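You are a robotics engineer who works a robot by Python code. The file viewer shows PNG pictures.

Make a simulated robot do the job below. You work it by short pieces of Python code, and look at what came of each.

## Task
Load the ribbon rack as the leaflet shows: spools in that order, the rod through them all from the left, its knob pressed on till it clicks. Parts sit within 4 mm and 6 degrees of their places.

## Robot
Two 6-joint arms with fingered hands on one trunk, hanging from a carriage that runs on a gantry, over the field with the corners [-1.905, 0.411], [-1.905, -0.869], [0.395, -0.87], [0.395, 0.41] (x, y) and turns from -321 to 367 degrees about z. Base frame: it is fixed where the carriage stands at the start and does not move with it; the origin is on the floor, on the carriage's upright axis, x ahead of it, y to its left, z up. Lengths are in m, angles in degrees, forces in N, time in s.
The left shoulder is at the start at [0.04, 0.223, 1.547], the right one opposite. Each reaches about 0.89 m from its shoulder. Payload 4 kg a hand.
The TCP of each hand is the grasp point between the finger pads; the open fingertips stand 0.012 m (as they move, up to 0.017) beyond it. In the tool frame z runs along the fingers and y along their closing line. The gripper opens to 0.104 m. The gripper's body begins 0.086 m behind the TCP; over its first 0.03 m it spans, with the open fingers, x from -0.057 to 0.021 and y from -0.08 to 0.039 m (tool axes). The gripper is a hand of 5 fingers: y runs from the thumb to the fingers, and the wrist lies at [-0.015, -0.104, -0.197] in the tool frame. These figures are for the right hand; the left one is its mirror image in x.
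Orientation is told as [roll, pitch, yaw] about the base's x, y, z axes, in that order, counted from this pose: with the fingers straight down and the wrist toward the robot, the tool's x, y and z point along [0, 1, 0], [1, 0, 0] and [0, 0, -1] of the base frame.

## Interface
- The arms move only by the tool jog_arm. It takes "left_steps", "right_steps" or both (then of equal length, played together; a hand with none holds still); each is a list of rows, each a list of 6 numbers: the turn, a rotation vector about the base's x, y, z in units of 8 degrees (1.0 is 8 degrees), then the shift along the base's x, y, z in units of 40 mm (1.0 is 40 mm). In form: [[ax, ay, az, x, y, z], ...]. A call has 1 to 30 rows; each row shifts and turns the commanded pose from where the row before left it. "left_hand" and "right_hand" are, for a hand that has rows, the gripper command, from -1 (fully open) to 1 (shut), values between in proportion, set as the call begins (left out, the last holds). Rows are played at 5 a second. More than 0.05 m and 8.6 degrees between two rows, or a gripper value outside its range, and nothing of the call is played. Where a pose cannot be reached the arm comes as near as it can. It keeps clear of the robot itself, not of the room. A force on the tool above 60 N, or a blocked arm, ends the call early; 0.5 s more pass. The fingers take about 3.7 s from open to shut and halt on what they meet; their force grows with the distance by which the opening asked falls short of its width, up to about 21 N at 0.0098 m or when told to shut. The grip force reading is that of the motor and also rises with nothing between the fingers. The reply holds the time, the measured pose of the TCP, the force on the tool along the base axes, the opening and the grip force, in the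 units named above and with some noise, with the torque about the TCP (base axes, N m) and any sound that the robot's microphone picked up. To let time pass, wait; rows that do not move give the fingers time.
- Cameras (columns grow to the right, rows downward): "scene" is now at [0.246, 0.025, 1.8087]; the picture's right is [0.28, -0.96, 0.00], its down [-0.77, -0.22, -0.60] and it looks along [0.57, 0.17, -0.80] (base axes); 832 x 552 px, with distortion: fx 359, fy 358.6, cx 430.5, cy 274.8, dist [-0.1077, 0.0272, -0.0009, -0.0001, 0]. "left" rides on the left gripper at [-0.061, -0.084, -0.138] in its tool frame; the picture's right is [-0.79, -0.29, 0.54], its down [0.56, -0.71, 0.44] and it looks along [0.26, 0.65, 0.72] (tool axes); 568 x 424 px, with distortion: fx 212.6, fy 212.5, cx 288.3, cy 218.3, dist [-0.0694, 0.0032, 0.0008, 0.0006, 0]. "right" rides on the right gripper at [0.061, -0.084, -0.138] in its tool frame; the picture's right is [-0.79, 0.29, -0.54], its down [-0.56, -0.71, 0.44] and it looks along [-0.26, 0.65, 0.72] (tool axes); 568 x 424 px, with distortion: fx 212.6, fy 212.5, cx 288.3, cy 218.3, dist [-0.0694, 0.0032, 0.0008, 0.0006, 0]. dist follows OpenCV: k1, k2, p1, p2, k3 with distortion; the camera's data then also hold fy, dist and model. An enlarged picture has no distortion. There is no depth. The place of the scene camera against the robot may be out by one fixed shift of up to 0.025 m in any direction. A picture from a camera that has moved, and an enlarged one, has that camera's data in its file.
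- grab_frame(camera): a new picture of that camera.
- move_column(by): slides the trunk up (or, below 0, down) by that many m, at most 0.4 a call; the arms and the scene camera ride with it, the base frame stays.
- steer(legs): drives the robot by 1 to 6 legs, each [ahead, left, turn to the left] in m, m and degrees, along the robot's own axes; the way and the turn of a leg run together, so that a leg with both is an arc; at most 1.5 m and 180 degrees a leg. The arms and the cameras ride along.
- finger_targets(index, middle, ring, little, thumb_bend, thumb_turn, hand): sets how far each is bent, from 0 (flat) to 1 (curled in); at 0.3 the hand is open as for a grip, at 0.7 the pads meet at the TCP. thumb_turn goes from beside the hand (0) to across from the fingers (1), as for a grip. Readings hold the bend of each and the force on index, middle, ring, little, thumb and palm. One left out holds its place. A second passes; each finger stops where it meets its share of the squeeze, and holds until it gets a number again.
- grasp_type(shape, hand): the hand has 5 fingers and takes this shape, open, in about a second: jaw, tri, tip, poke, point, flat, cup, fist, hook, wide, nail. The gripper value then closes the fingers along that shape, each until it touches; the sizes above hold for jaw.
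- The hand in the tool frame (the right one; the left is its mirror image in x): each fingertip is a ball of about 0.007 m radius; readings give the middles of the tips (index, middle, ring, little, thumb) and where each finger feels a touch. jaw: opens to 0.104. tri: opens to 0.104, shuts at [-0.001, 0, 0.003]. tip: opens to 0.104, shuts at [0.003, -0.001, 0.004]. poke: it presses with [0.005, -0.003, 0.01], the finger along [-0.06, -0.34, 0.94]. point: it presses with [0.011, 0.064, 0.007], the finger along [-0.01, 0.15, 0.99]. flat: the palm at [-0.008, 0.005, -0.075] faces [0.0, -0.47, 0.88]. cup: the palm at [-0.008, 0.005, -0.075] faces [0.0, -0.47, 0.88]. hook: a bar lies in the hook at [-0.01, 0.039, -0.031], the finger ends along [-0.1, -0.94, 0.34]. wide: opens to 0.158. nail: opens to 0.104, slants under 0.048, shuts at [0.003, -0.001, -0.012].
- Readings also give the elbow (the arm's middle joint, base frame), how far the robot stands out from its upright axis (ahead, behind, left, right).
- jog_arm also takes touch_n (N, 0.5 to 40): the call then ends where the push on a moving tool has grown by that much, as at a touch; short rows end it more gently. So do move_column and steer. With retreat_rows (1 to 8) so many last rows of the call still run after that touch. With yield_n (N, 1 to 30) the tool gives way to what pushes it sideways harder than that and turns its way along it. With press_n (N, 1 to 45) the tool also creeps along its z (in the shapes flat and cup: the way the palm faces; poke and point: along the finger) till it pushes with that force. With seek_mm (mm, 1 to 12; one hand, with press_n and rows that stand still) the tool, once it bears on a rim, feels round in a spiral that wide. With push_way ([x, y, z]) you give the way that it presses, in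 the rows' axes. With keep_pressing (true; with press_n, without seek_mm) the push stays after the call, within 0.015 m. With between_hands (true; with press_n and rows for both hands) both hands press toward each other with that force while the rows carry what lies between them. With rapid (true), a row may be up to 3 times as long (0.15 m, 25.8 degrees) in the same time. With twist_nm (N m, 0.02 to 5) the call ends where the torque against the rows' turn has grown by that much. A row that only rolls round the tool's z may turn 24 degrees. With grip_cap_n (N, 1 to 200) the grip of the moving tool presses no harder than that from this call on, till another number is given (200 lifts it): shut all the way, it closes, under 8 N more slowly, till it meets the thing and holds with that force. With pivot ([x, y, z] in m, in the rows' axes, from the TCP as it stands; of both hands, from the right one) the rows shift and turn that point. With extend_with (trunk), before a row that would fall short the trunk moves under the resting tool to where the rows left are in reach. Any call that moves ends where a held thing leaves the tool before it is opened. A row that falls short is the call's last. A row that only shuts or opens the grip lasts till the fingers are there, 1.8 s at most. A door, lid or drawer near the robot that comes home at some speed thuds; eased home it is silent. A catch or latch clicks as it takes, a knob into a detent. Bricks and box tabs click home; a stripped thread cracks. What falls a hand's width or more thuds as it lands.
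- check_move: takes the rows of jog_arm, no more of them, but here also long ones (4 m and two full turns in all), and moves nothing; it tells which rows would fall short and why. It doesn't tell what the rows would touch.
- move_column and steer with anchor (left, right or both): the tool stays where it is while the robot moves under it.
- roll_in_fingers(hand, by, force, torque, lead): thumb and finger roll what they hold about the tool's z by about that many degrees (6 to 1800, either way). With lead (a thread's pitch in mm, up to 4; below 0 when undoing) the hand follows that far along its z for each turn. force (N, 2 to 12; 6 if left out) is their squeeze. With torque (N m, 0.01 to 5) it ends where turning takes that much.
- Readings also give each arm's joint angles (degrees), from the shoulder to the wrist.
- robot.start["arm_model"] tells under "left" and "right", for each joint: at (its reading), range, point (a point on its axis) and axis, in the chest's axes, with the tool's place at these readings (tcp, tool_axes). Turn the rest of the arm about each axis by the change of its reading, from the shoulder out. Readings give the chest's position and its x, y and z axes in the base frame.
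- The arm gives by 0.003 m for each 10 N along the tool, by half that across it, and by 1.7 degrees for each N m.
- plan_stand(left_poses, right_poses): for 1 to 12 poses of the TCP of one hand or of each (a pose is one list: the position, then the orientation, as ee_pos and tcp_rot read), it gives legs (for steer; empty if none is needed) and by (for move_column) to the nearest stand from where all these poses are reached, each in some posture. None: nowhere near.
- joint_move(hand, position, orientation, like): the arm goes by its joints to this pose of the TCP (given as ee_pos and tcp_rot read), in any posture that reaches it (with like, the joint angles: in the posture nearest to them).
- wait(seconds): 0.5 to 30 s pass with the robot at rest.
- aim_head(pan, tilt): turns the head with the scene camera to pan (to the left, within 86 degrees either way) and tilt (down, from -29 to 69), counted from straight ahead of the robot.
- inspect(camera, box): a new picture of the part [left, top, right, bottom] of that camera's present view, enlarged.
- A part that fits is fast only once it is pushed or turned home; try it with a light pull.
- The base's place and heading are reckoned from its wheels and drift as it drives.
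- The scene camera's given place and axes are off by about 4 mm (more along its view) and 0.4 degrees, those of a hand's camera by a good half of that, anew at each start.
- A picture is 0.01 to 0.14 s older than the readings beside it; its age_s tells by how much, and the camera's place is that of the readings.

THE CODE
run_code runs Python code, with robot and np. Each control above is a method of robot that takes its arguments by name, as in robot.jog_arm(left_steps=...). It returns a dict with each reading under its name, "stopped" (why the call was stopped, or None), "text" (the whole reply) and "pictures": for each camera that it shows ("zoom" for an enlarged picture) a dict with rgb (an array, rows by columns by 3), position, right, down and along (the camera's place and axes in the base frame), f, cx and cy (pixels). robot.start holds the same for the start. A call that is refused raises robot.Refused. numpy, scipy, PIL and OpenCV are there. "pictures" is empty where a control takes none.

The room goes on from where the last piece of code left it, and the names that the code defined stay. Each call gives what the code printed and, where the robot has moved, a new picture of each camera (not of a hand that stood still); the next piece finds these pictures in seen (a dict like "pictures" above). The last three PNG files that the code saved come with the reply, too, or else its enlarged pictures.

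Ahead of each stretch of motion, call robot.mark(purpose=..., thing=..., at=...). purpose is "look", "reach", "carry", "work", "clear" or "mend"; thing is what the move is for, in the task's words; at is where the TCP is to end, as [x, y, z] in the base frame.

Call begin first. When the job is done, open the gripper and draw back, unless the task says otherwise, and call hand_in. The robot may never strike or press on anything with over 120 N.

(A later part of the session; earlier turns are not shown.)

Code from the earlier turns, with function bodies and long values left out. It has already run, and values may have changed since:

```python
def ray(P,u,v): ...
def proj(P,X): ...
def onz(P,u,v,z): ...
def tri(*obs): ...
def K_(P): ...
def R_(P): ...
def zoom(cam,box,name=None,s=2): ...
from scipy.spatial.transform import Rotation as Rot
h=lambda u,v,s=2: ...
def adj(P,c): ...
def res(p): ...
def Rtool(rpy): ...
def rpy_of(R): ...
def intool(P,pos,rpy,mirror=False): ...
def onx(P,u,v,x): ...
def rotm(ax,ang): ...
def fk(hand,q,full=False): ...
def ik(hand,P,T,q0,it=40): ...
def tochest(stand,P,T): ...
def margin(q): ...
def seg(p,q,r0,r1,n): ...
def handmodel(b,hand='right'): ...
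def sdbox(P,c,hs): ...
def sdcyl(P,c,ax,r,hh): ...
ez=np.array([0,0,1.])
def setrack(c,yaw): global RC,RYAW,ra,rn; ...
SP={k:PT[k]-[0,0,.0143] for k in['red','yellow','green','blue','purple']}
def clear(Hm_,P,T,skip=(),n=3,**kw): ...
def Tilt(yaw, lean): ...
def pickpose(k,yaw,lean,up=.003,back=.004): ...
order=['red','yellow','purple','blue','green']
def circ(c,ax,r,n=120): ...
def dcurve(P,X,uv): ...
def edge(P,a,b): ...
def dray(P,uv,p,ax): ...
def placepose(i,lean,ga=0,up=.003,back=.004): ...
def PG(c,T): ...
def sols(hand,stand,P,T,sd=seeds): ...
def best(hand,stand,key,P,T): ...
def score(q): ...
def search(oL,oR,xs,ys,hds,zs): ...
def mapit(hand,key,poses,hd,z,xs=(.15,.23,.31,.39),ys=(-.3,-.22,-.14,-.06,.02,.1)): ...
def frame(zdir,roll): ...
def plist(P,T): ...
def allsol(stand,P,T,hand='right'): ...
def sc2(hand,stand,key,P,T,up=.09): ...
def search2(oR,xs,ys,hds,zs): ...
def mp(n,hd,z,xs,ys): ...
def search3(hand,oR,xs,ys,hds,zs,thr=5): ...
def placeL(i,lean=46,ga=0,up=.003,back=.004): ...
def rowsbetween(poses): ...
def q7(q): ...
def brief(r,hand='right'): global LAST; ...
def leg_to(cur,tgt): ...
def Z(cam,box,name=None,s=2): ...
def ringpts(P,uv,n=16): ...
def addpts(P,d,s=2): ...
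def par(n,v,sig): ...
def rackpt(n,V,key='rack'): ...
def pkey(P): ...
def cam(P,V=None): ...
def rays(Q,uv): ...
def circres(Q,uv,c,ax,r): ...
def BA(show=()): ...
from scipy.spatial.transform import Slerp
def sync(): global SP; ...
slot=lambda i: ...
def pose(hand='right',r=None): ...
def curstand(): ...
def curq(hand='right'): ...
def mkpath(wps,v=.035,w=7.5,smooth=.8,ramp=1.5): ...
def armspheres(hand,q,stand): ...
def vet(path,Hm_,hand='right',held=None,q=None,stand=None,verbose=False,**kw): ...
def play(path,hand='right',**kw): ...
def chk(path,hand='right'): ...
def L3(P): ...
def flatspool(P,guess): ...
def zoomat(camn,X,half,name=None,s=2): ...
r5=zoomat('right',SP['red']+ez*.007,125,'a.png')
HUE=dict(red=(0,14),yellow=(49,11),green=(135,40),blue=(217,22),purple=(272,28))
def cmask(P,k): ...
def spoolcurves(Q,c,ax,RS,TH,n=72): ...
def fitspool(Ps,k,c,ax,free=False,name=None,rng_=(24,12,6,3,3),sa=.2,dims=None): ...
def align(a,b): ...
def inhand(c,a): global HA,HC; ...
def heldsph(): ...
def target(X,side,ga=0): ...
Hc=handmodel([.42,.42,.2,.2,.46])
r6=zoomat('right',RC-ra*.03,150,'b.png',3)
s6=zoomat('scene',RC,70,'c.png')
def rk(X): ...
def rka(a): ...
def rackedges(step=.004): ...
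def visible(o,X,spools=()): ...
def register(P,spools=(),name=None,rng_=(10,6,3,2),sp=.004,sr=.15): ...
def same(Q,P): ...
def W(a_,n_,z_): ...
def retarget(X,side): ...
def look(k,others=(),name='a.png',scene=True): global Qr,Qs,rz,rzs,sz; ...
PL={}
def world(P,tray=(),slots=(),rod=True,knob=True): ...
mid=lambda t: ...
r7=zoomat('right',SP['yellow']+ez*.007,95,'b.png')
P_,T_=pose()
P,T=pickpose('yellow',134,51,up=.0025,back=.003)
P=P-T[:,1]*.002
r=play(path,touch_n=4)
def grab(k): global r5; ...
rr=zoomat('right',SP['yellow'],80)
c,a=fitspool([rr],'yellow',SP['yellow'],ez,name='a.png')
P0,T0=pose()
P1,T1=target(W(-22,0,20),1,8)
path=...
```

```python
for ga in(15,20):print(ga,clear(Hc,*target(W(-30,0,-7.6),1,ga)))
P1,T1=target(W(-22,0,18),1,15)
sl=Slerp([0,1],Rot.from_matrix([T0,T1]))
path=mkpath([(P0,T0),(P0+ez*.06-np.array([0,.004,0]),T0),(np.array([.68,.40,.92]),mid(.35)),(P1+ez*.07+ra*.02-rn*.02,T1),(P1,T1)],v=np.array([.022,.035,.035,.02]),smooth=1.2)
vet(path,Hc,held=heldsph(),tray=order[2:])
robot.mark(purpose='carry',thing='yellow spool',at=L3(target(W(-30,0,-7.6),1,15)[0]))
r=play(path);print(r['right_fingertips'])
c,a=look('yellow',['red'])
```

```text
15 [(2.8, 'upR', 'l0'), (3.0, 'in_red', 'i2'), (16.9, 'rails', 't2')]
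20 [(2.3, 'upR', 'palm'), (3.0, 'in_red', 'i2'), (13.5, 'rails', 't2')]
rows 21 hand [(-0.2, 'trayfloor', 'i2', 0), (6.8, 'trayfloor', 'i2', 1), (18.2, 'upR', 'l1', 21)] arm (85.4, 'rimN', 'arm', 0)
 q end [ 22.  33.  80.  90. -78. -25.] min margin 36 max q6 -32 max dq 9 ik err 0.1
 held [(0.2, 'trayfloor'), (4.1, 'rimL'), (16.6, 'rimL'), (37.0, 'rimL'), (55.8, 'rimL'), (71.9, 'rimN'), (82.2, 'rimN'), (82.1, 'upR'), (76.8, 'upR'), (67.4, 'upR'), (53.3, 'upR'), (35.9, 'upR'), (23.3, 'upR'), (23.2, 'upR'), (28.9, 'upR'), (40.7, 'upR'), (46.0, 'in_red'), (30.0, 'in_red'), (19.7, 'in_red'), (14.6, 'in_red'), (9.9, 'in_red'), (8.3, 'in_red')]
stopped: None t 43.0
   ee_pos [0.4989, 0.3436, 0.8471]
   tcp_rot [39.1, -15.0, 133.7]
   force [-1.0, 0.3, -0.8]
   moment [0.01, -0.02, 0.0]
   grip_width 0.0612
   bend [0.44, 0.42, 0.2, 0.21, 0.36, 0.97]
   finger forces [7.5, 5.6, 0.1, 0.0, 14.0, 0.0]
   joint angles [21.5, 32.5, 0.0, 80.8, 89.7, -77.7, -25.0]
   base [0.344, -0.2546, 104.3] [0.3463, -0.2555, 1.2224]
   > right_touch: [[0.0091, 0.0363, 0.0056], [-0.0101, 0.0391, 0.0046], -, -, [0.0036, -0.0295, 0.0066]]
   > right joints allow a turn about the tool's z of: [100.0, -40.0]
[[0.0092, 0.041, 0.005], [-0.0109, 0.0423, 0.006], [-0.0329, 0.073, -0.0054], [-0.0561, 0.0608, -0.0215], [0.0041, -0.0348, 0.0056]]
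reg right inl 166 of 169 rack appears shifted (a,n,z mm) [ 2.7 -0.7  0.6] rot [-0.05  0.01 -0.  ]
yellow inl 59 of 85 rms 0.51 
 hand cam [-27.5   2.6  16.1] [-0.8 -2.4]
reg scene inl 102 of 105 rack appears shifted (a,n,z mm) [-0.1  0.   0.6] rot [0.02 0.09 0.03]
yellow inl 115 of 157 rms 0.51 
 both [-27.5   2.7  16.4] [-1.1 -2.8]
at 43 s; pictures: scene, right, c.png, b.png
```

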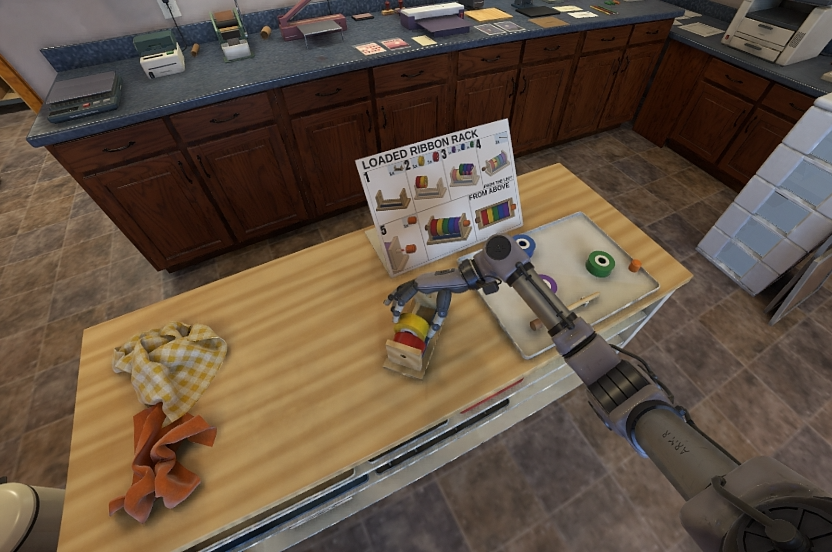

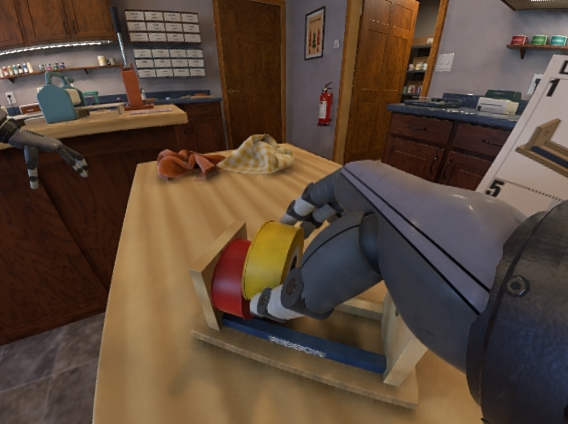

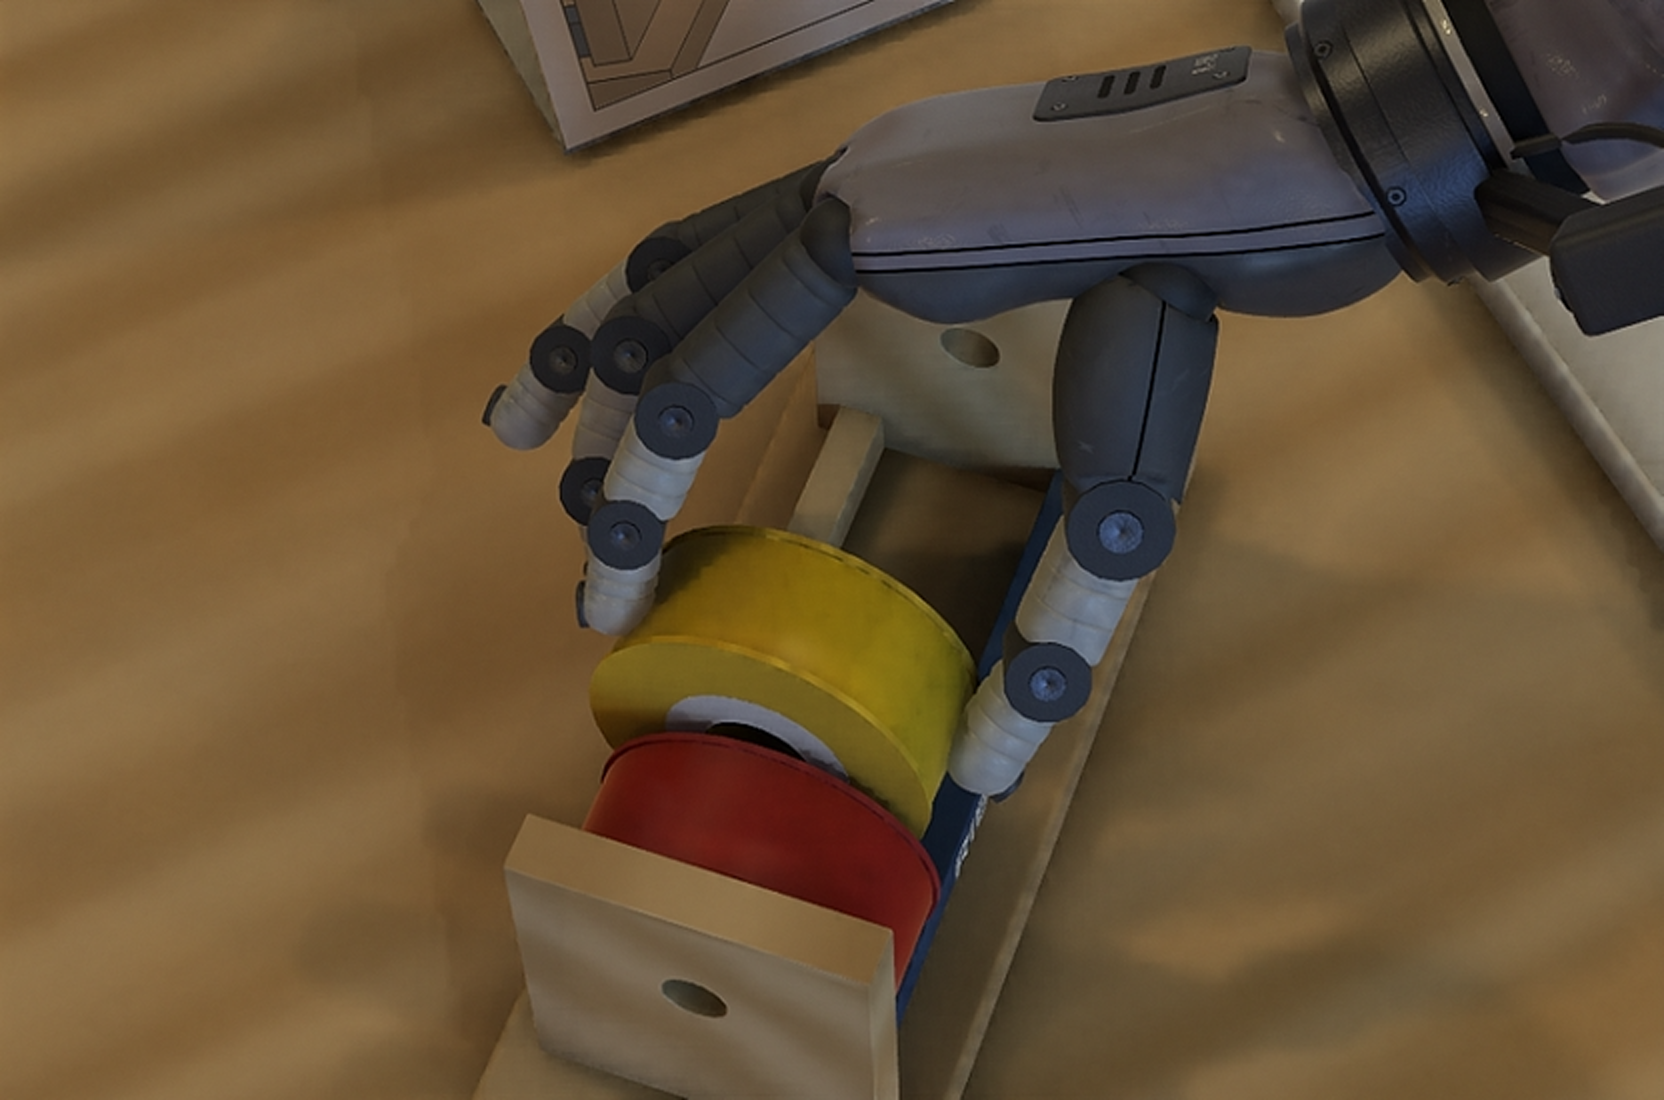

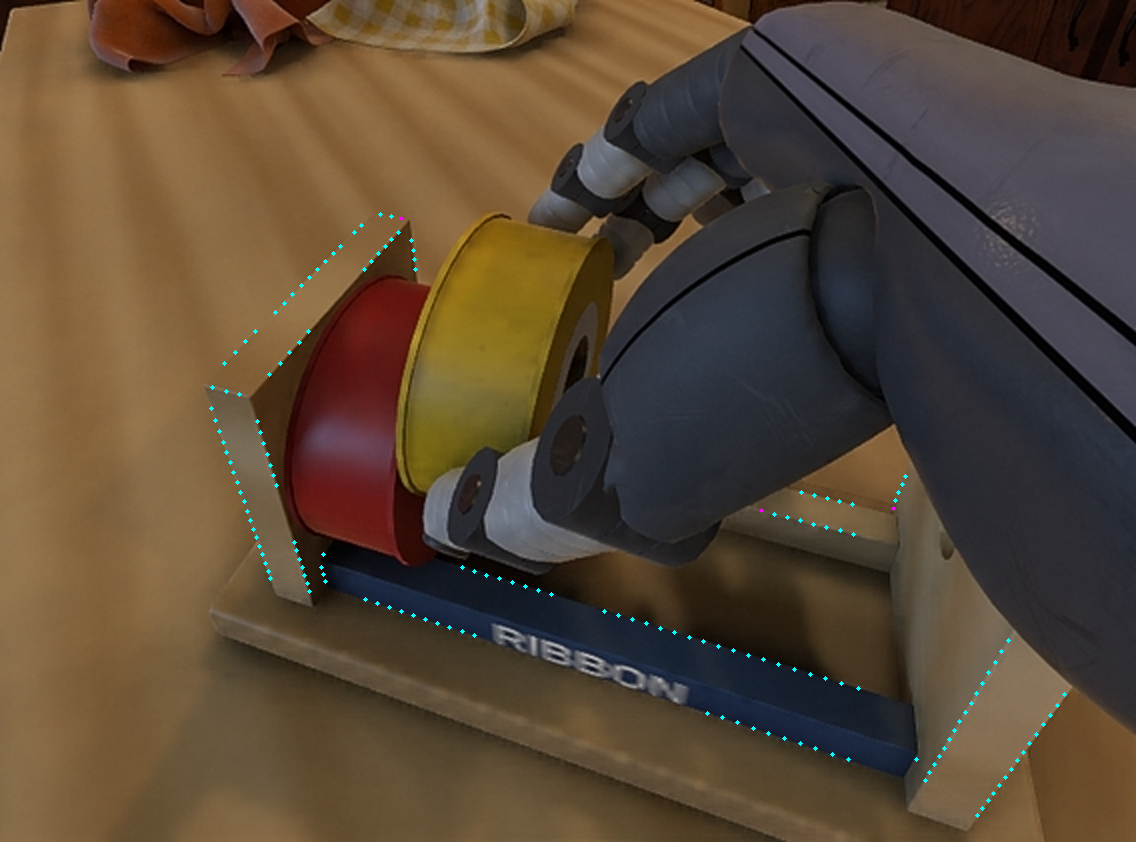

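View /workdir/runs/start0/a.png

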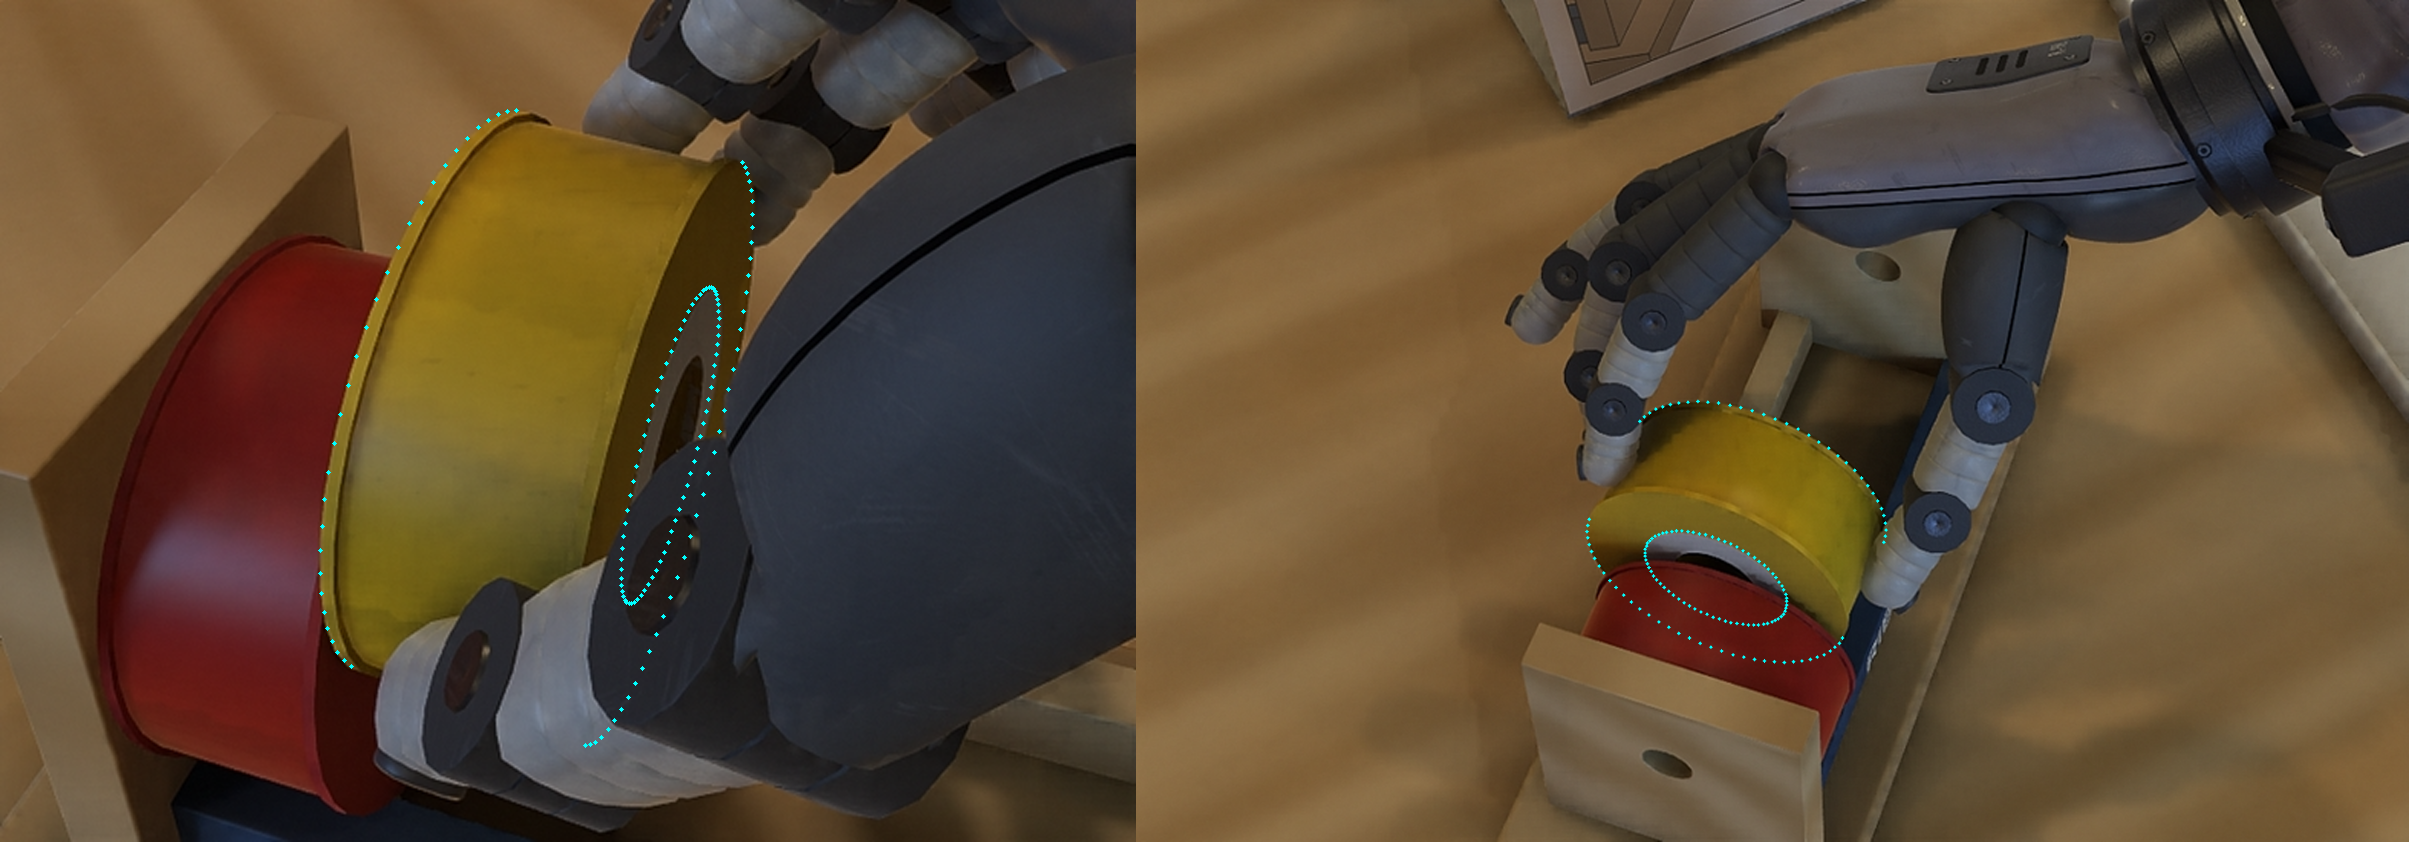

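```python
HUE['yellow']=(49,13)
inhand(c,a)
path=mkpath([pose(),retarget(W(-28.2,0,1),1),retarget(W(-30.1,0,-7.3),1)],v=np.array([.005,.003]),ramp=.5,smooth=.5)
vet(path,Hc,held=heldsph())
r=play(path,touch_n=2.5)
HUE['yellow']=(49,11)
c,a=look('yellow',['red'])
```

```text
in hand [0.0021 0.0019 0.0137] [-0.8012 -0.0327 -0.5975]
rows 7 hand [(4.4, 'in_red', 'i2', 7), (5.4, 'in_red', 'i2', 6), (6.8, 'in_red', 'i2', 5)] arm (91.9, 'upR', 'arm', 7)
 q end [ 21.  31.  79.  87. -77. -29.] min margin 37 max q6 -77 max dq 1 ik err 0.0
 held [(1.1, 'in_red'), (1.3, 'in_red'), (1.6, 'in_red'), (1.9, 'in_red'), (1.8, 'in_red'), (1.2, 'in_red'), (0.6, 'in_red'), (0.2, 'in_red')]
stopped: None t 44.9
   ee_pos [0.5011, 0.3409, 0.8252]
   tcp_rot [36.2, -15.0, 135.7]
   force [0.6, -0.5, -0.2]
   moment [-0.02, -0.03, -0.01]
   grip_width 0.0612
   bend [0.44, 0.42, 0.2, 0.21, 0.36, 0.97]
   finger forces [7.6, 5.6, 0.1, 0.1, 14.1, 0.1]
   joint angles [21.1, 31.2, 0.0, 79.1, 87.6, -77.9, -29.4]
   base [0.344, -0.2546, 104.3] [0.3462, -0.2555, 1.2224]
   > right_touch: [[0.0087, 0.0363, 0.0064], [-0.0102, 0.0377, 0.0065], -, -, [0.0025, -0.0307, 0.006]]
   > right joints allow a turn about the tool's z of: [110.0, -40.0]
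reg right inl 128 of 129 rack appears shifted (a,n,z mm) [ 3.  -0.1  0.6] rot [-0.03  0.01  0.  ]
yellow inl 58 of 82 rms 0.4 
 hand cam [-28.7  -0.3  -6.8] [-0.   0.2]
reg scene inl 114 of 125 rack appears shifted (a,n,z mm) [0.2 0.2 0.2] rot [-0.01  0.1  -0.02]
yellow inl 71 of 116 rms 0.48 
 both [-28.6  -0.6  -6.4] [0. 0.]
at 45 s; pictures: scene, right, c.png, b.png
```

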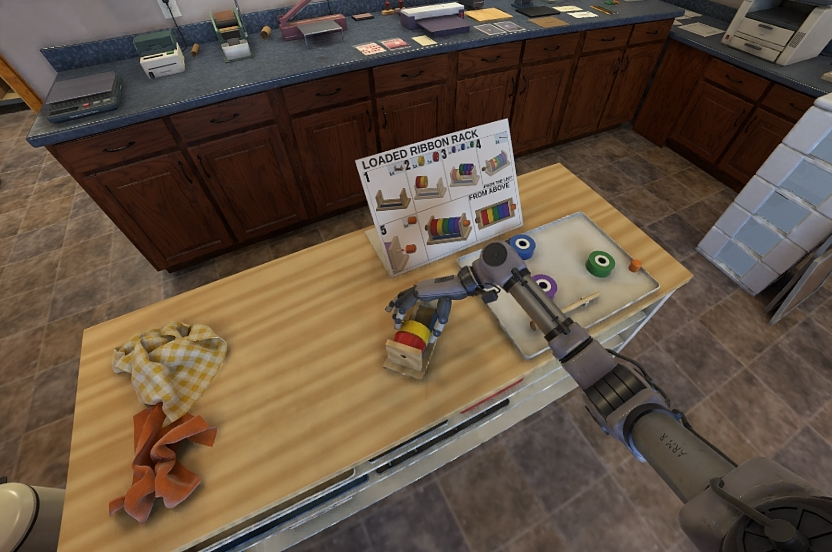

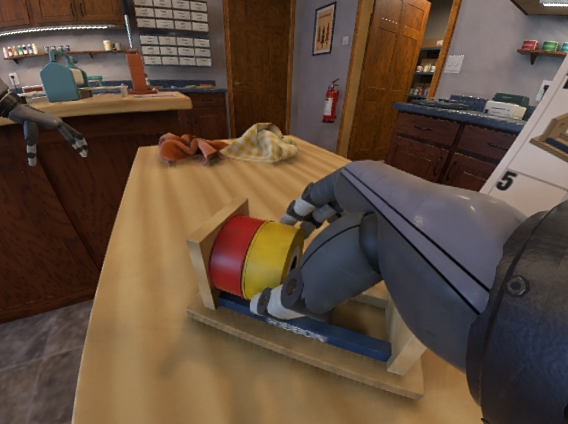

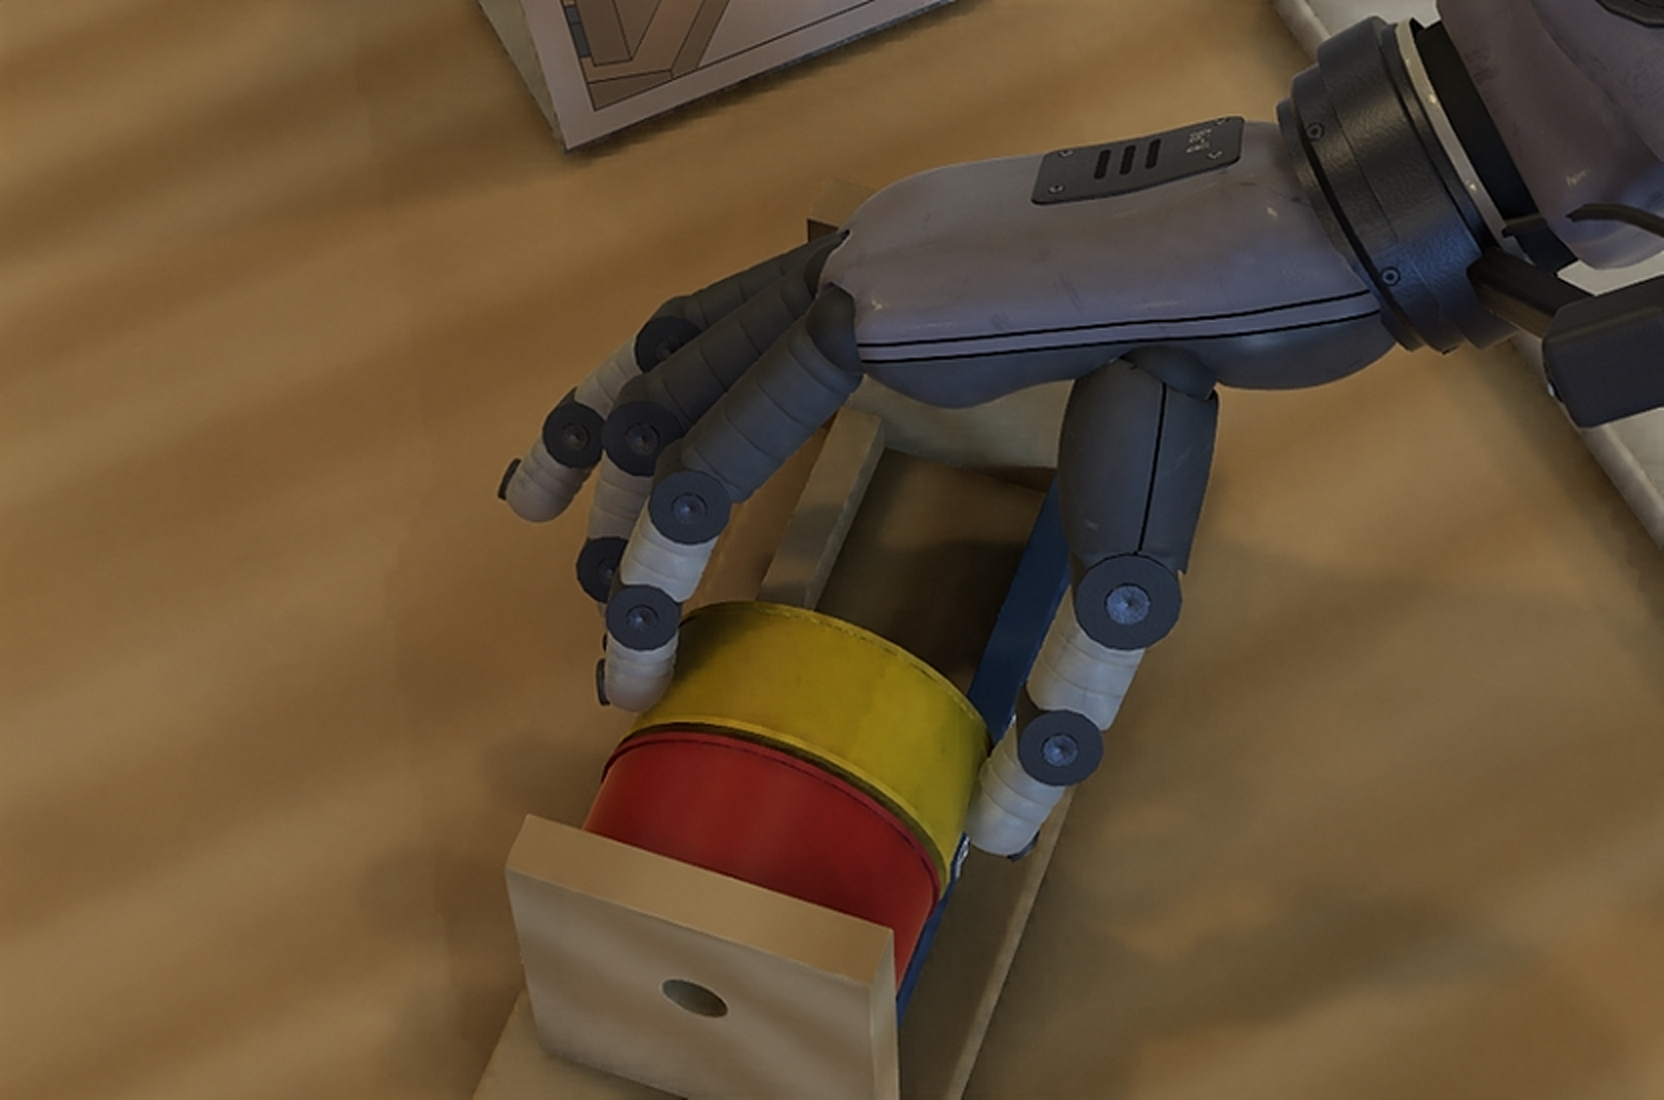

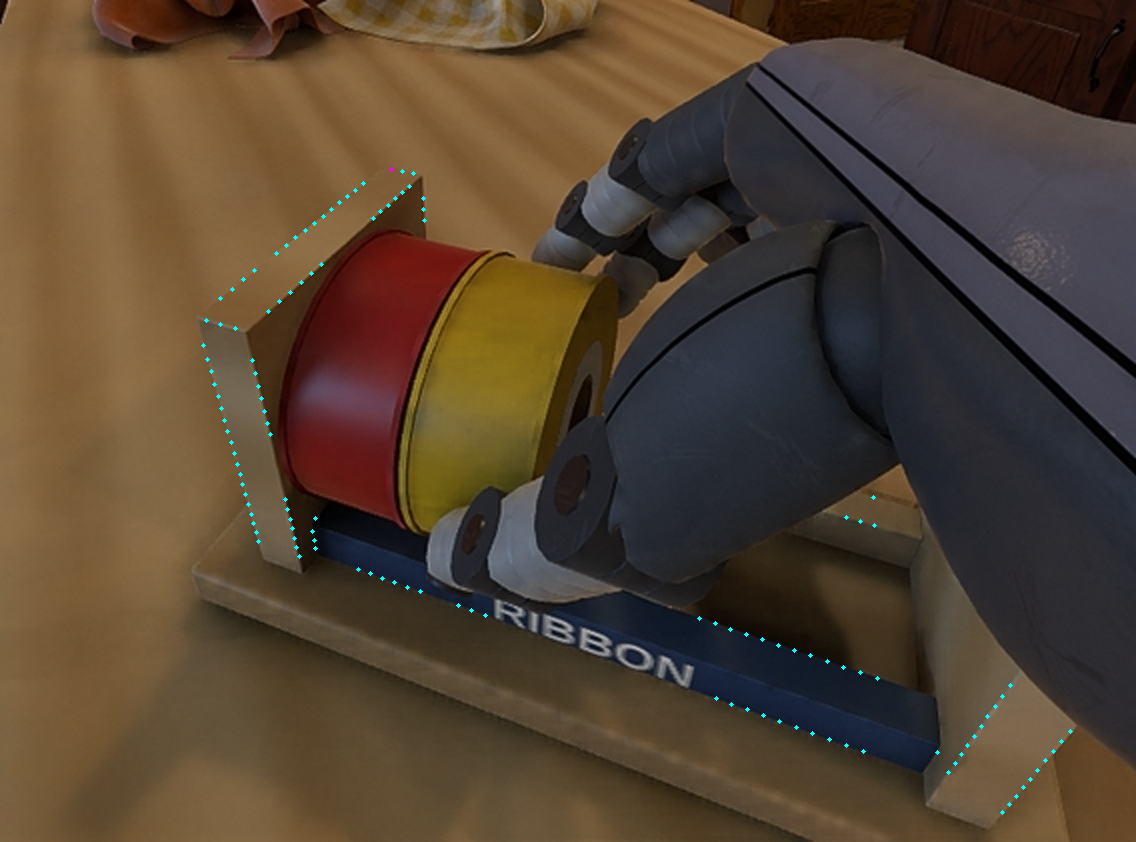

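```python
P_,T_=pose();print(clear(handmodel([.35,.35,0,0,.35]),P_,T_))
r=play([(P_,T_),(P_-ra*.0018+rn*.0004-ez*.0006,T_)])
c,a=look('yellow',['red'],scene=False)
if abs(rk(c)[0]+30.1)<.8:
    robot.mark(purpose='clear',thing='yellow spool',at=L3(P_))
    r=robot.finger_targets(hand='right',index=.34,middle=.34,thumb_bend=.34,ring=0.0,little=0.0);brief(r);print(r['right_fingertips'])
    c,a=look('yellow',['red'],scene=False)
```

```text
[(8.0, 'upR', 'palm'), (13.7, 'in_red', 'i2'), (26.6, 'rails', 't2')]
stopped: None t 45.4
   ee_pos [0.4996, 0.3401, 0.8234]
   tcp_rot [36.5, -15.1, 135.6]
   force [0.4, 0.0, -1.5]
   moment [0.0, -0.01, 0.0]
   grip_width 0.0612
   bend [0.44, 0.42, 0.2, 0.21, 0.36, 0.97]
   finger forces [7.6, 5.7, 0.1, 0.0, 14.0, 0.0]
   joint angles [21.0, 31.0, 0.0, 79.2, 87.3, -77.8, -29.4]
   base [0.344, -0.2546, 104.3] [0.3461, -0.2556, 1.2224]
   > right_touch: [[0.009, 0.0361, 0.0066], [-0.0104, 0.038, 0.0048], -, -, [0.003, -0.0302, 0.0065]]
   > right joints allow a turn about the tool's z of: [110.0, -40.0]
reg right inl 129 of 129 rack appears shifted (a,n,z mm) [1.9 0.9 1.6] rot [-0.04  0.    0.01]
yellow inl 52 of 78 rms 0.41 
 hand cam [-30.7   1.   -8.8] [ 0.2 -0.2]
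stopped: None t 46.7
   ee_pos [0.4998, 0.3403, 0.8236]
   tcp_rot [36.5, -15.1, 135.6]
   force [0.4, -1.5, -0.4]
   moment [0.01, 0.0, 0.01]
   grip_width 0.09
   bend [0.33, 0.34, 0.0, 0.13, 0.33, 0.98]
   finger forces [0.0, 0.0, 0.0, 0.1, 0.0, 0.0]
   joint angles [21.0, 31.0, 0.0, 79.2, 87.4, -77.8, -29.4]
   base [0.344, -0.2546, 104.3] [0.3462, -0.2555, 1.2224]
   > left_mean force: [0.36, -0.1, -0.06]
   > right_mean force: [0.25, 0.11, 0.35]
[[0.0104, 0.0537, 0.0051], [-0.0106, 0.0535, 0.0054], [-0.0353, 0.0964, -0.0218], [-0.0573, 0.0657, -0.0265], [0.0012, -0.0509, 0.0042]]
reg right inl 125 of 125 rack appears shifted (a,n,z mm) [1.9 0.9 1.6] rot [-0.03 -0.01  0.01]
yellow inl 60 of 85 rms 0.57 
 hand cam [-30.7   0.8  -9.3] [ 0.3 -0.2]
at 47 s; pictures: scene, right, c.png, b.png, a.png
```

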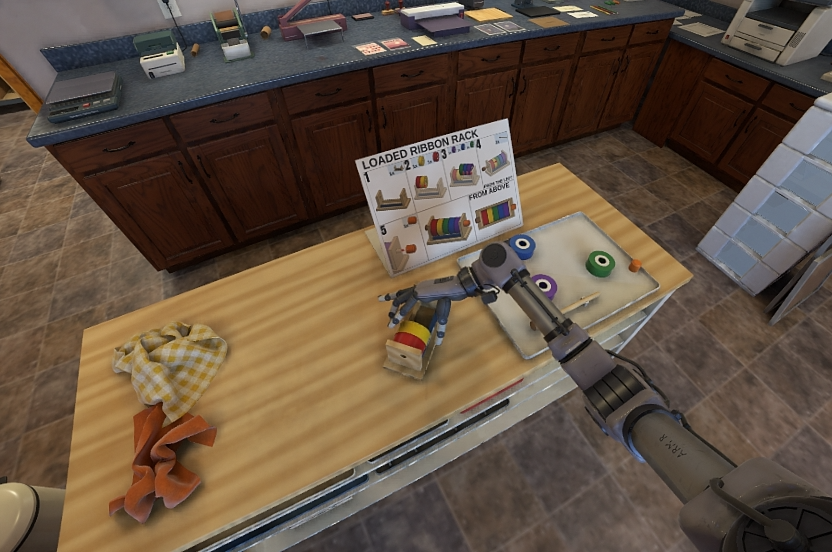

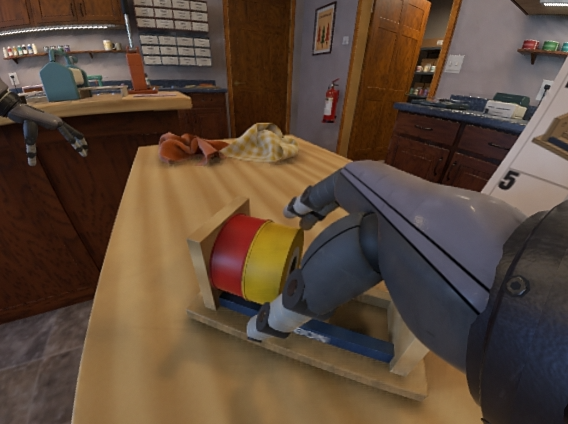

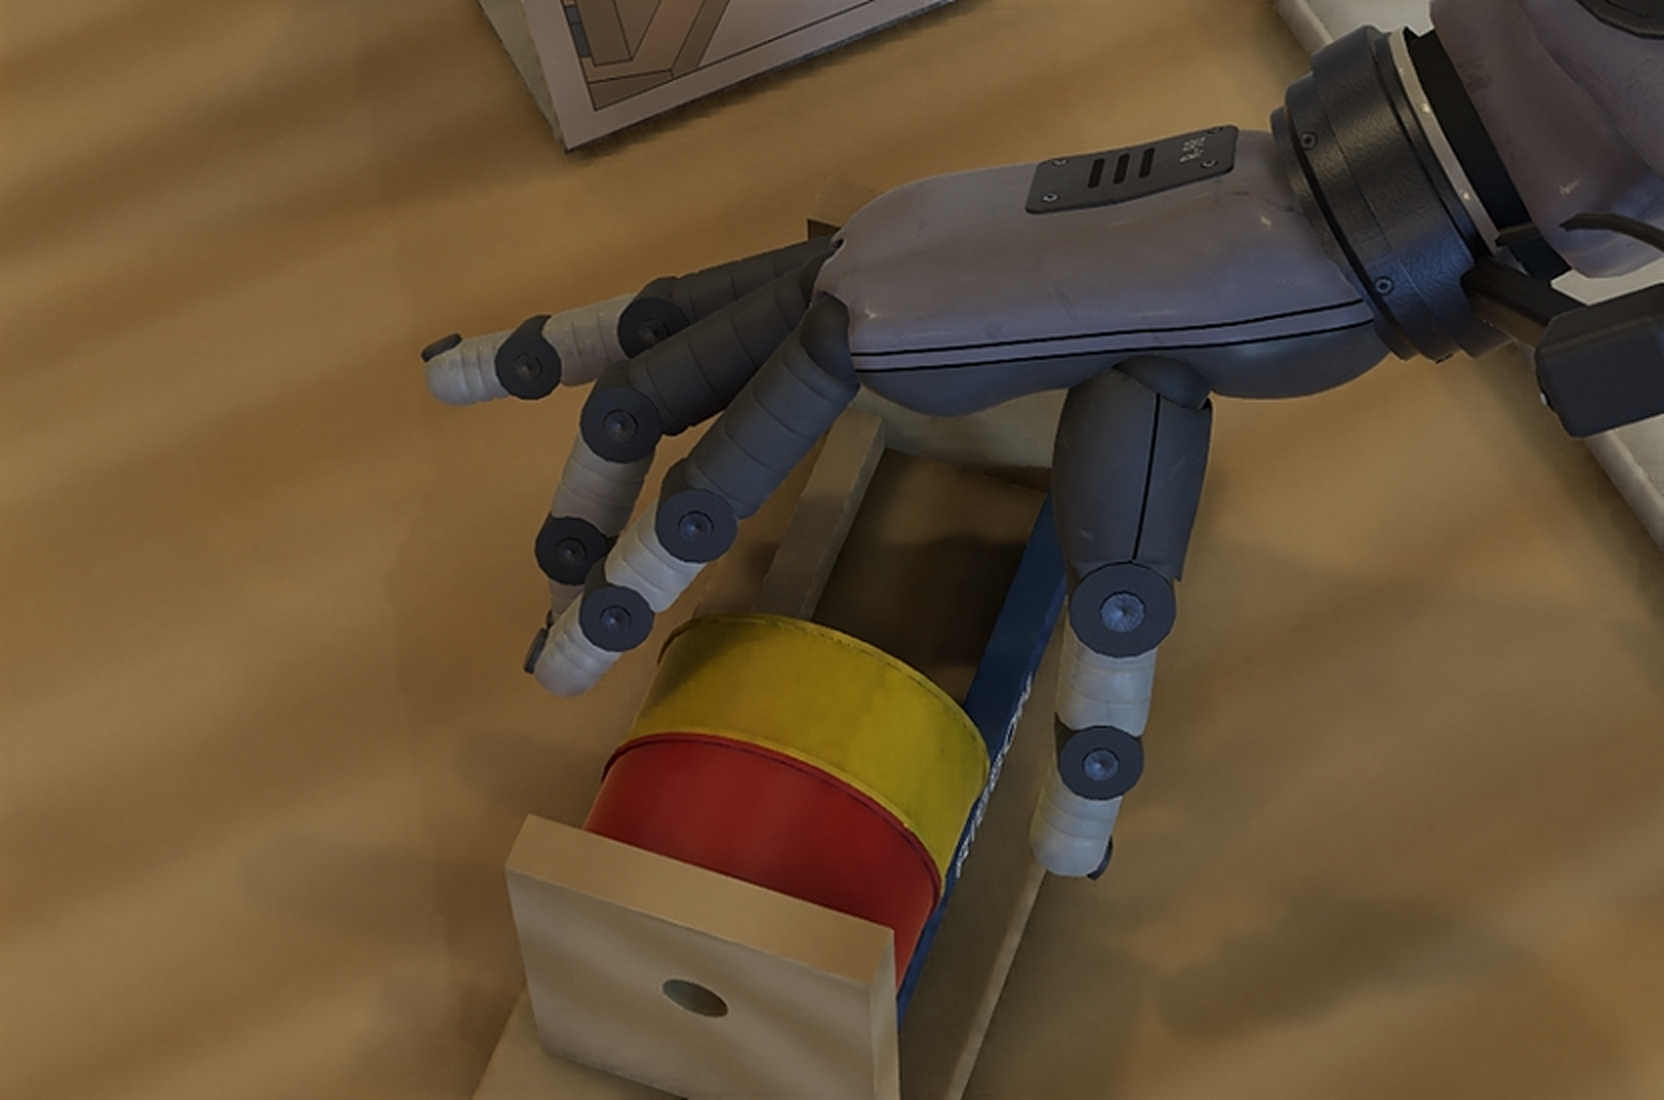

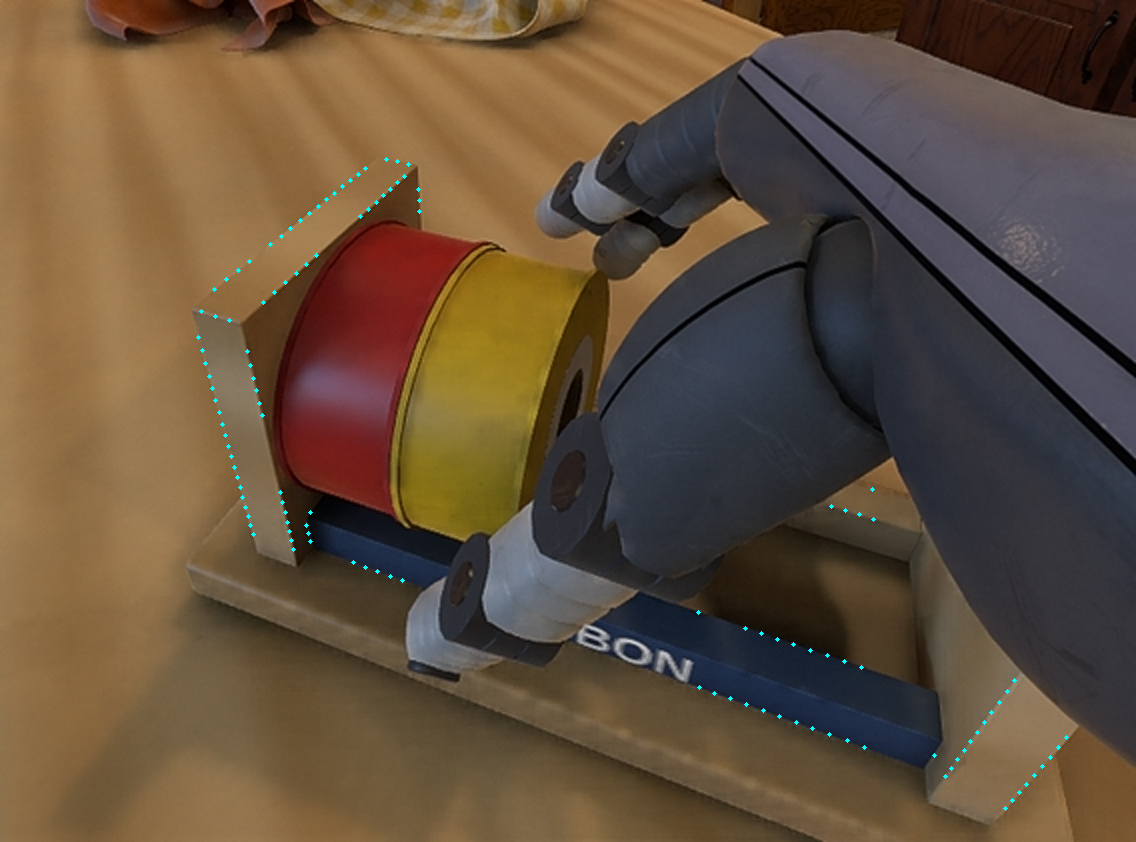

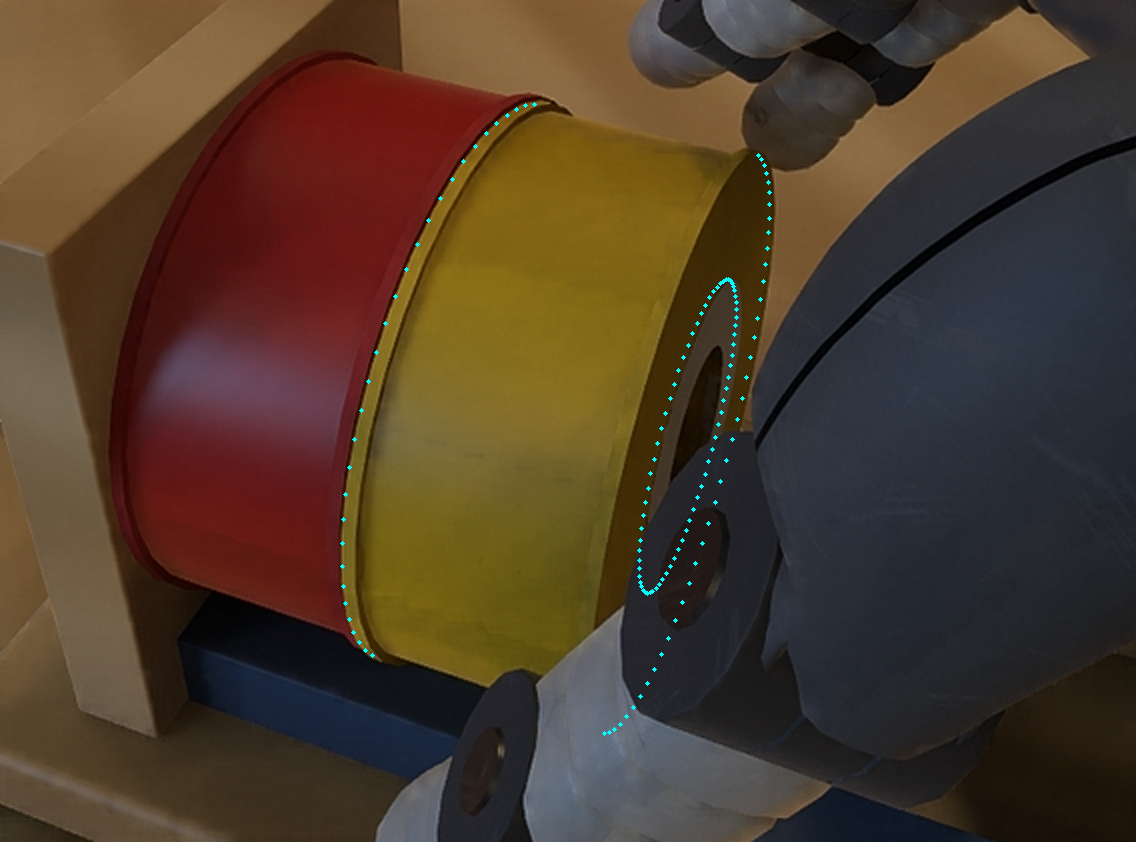

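```python
PL['yellow']=W(-30.3,0,-7.8)
cR=W(-49,-.8,22.3);Q1=register(r6,[cR]);Q2=register(s6,[cR]);Tq=Rtool([42.8,-.2,133.8]);Pq=Q1['position']-Tq@np.array([.061,-.084,-.138])
print('spool',Tq.T@(cR-Pq))
for n,a_,b_ in[('iPIP',(870,135),(590,510)),('iDIP',(787,218),(558,635)),('tMCP',(786,635),(1042,555)),('tIP',(641,695),(998,730)),('palmtip',(1058,25),(724,312)),('thenar0',(1152,312),(1029,302))]:
    X,e=tri((Q1,*h(*a_,3)),(Q2,*h(*b_)));print(n,Tq.T@(X-Pq),e)
Q2t=intool(Q2,Pq,[42.8,-.2,133.8])
for n,uv,x in[('thenar in',(948,385),.004),('thenar in2',(965,490),.004),('thenar out',(1108,400),.004),('palm pad',(830,362),.012),('iprox in',(700,430),.009),('iprox out',(620,390),.009),('tprox in',(968,660),.004),('tprox out',(1070,660),.004),('mPIP',(552,458),-.002)]:print(n,onx(Q2t,*h(*uv),x))
```

```text
reg right inl 115 of 115 rack appears shifted (a,n,z mm) [1.7 1.  1.3] rot [0.01 0.01 0.  ]
reg scene inl 138 of 146 rack appears shifted (a,n,z mm) [-0.1 -0.   0.7] rot [0.02 0.05 0.03]
spool [0.0002 0.0033 0.0112]
iPIP [ 0.019   0.0419 -0.0361] [0.1, 0.1]
iDIP [ 0.0172  0.0431 -0.0106] [0.1, 0.1]
tMCP [ 0.0154 -0.0411 -0.0509] [0.1, 0.1]
tIP [ 0.0131 -0.0402 -0.0164] [0.1, 0.1]
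palmtip [ 0.0199  0.025  -0.079 ] [0.1, 0.1]
thenar0 [ 0.0191 -0.0286 -0.096 ] [0.1, 0.1]
thenar in [ 0.004  -0.0149 -0.0734]
thenar in2 [ 0.004  -0.0225 -0.0553]
thenar out [ 0.004  -0.0442 -0.0789]
palm pad [ 0.012   0.0057 -0.0735]
iprox in [ 0.009   0.0274 -0.0535]
iprox out [ 0.009   0.044  -0.0566]
tprox in [ 0.004  -0.0303 -0.0244]
tprox out [ 0.004  -0.0487 -0.03  ]
mPIP [-0.002   0.0573 -0.037 ]
at 47 s; pictures: none, as the robot has not moved
```

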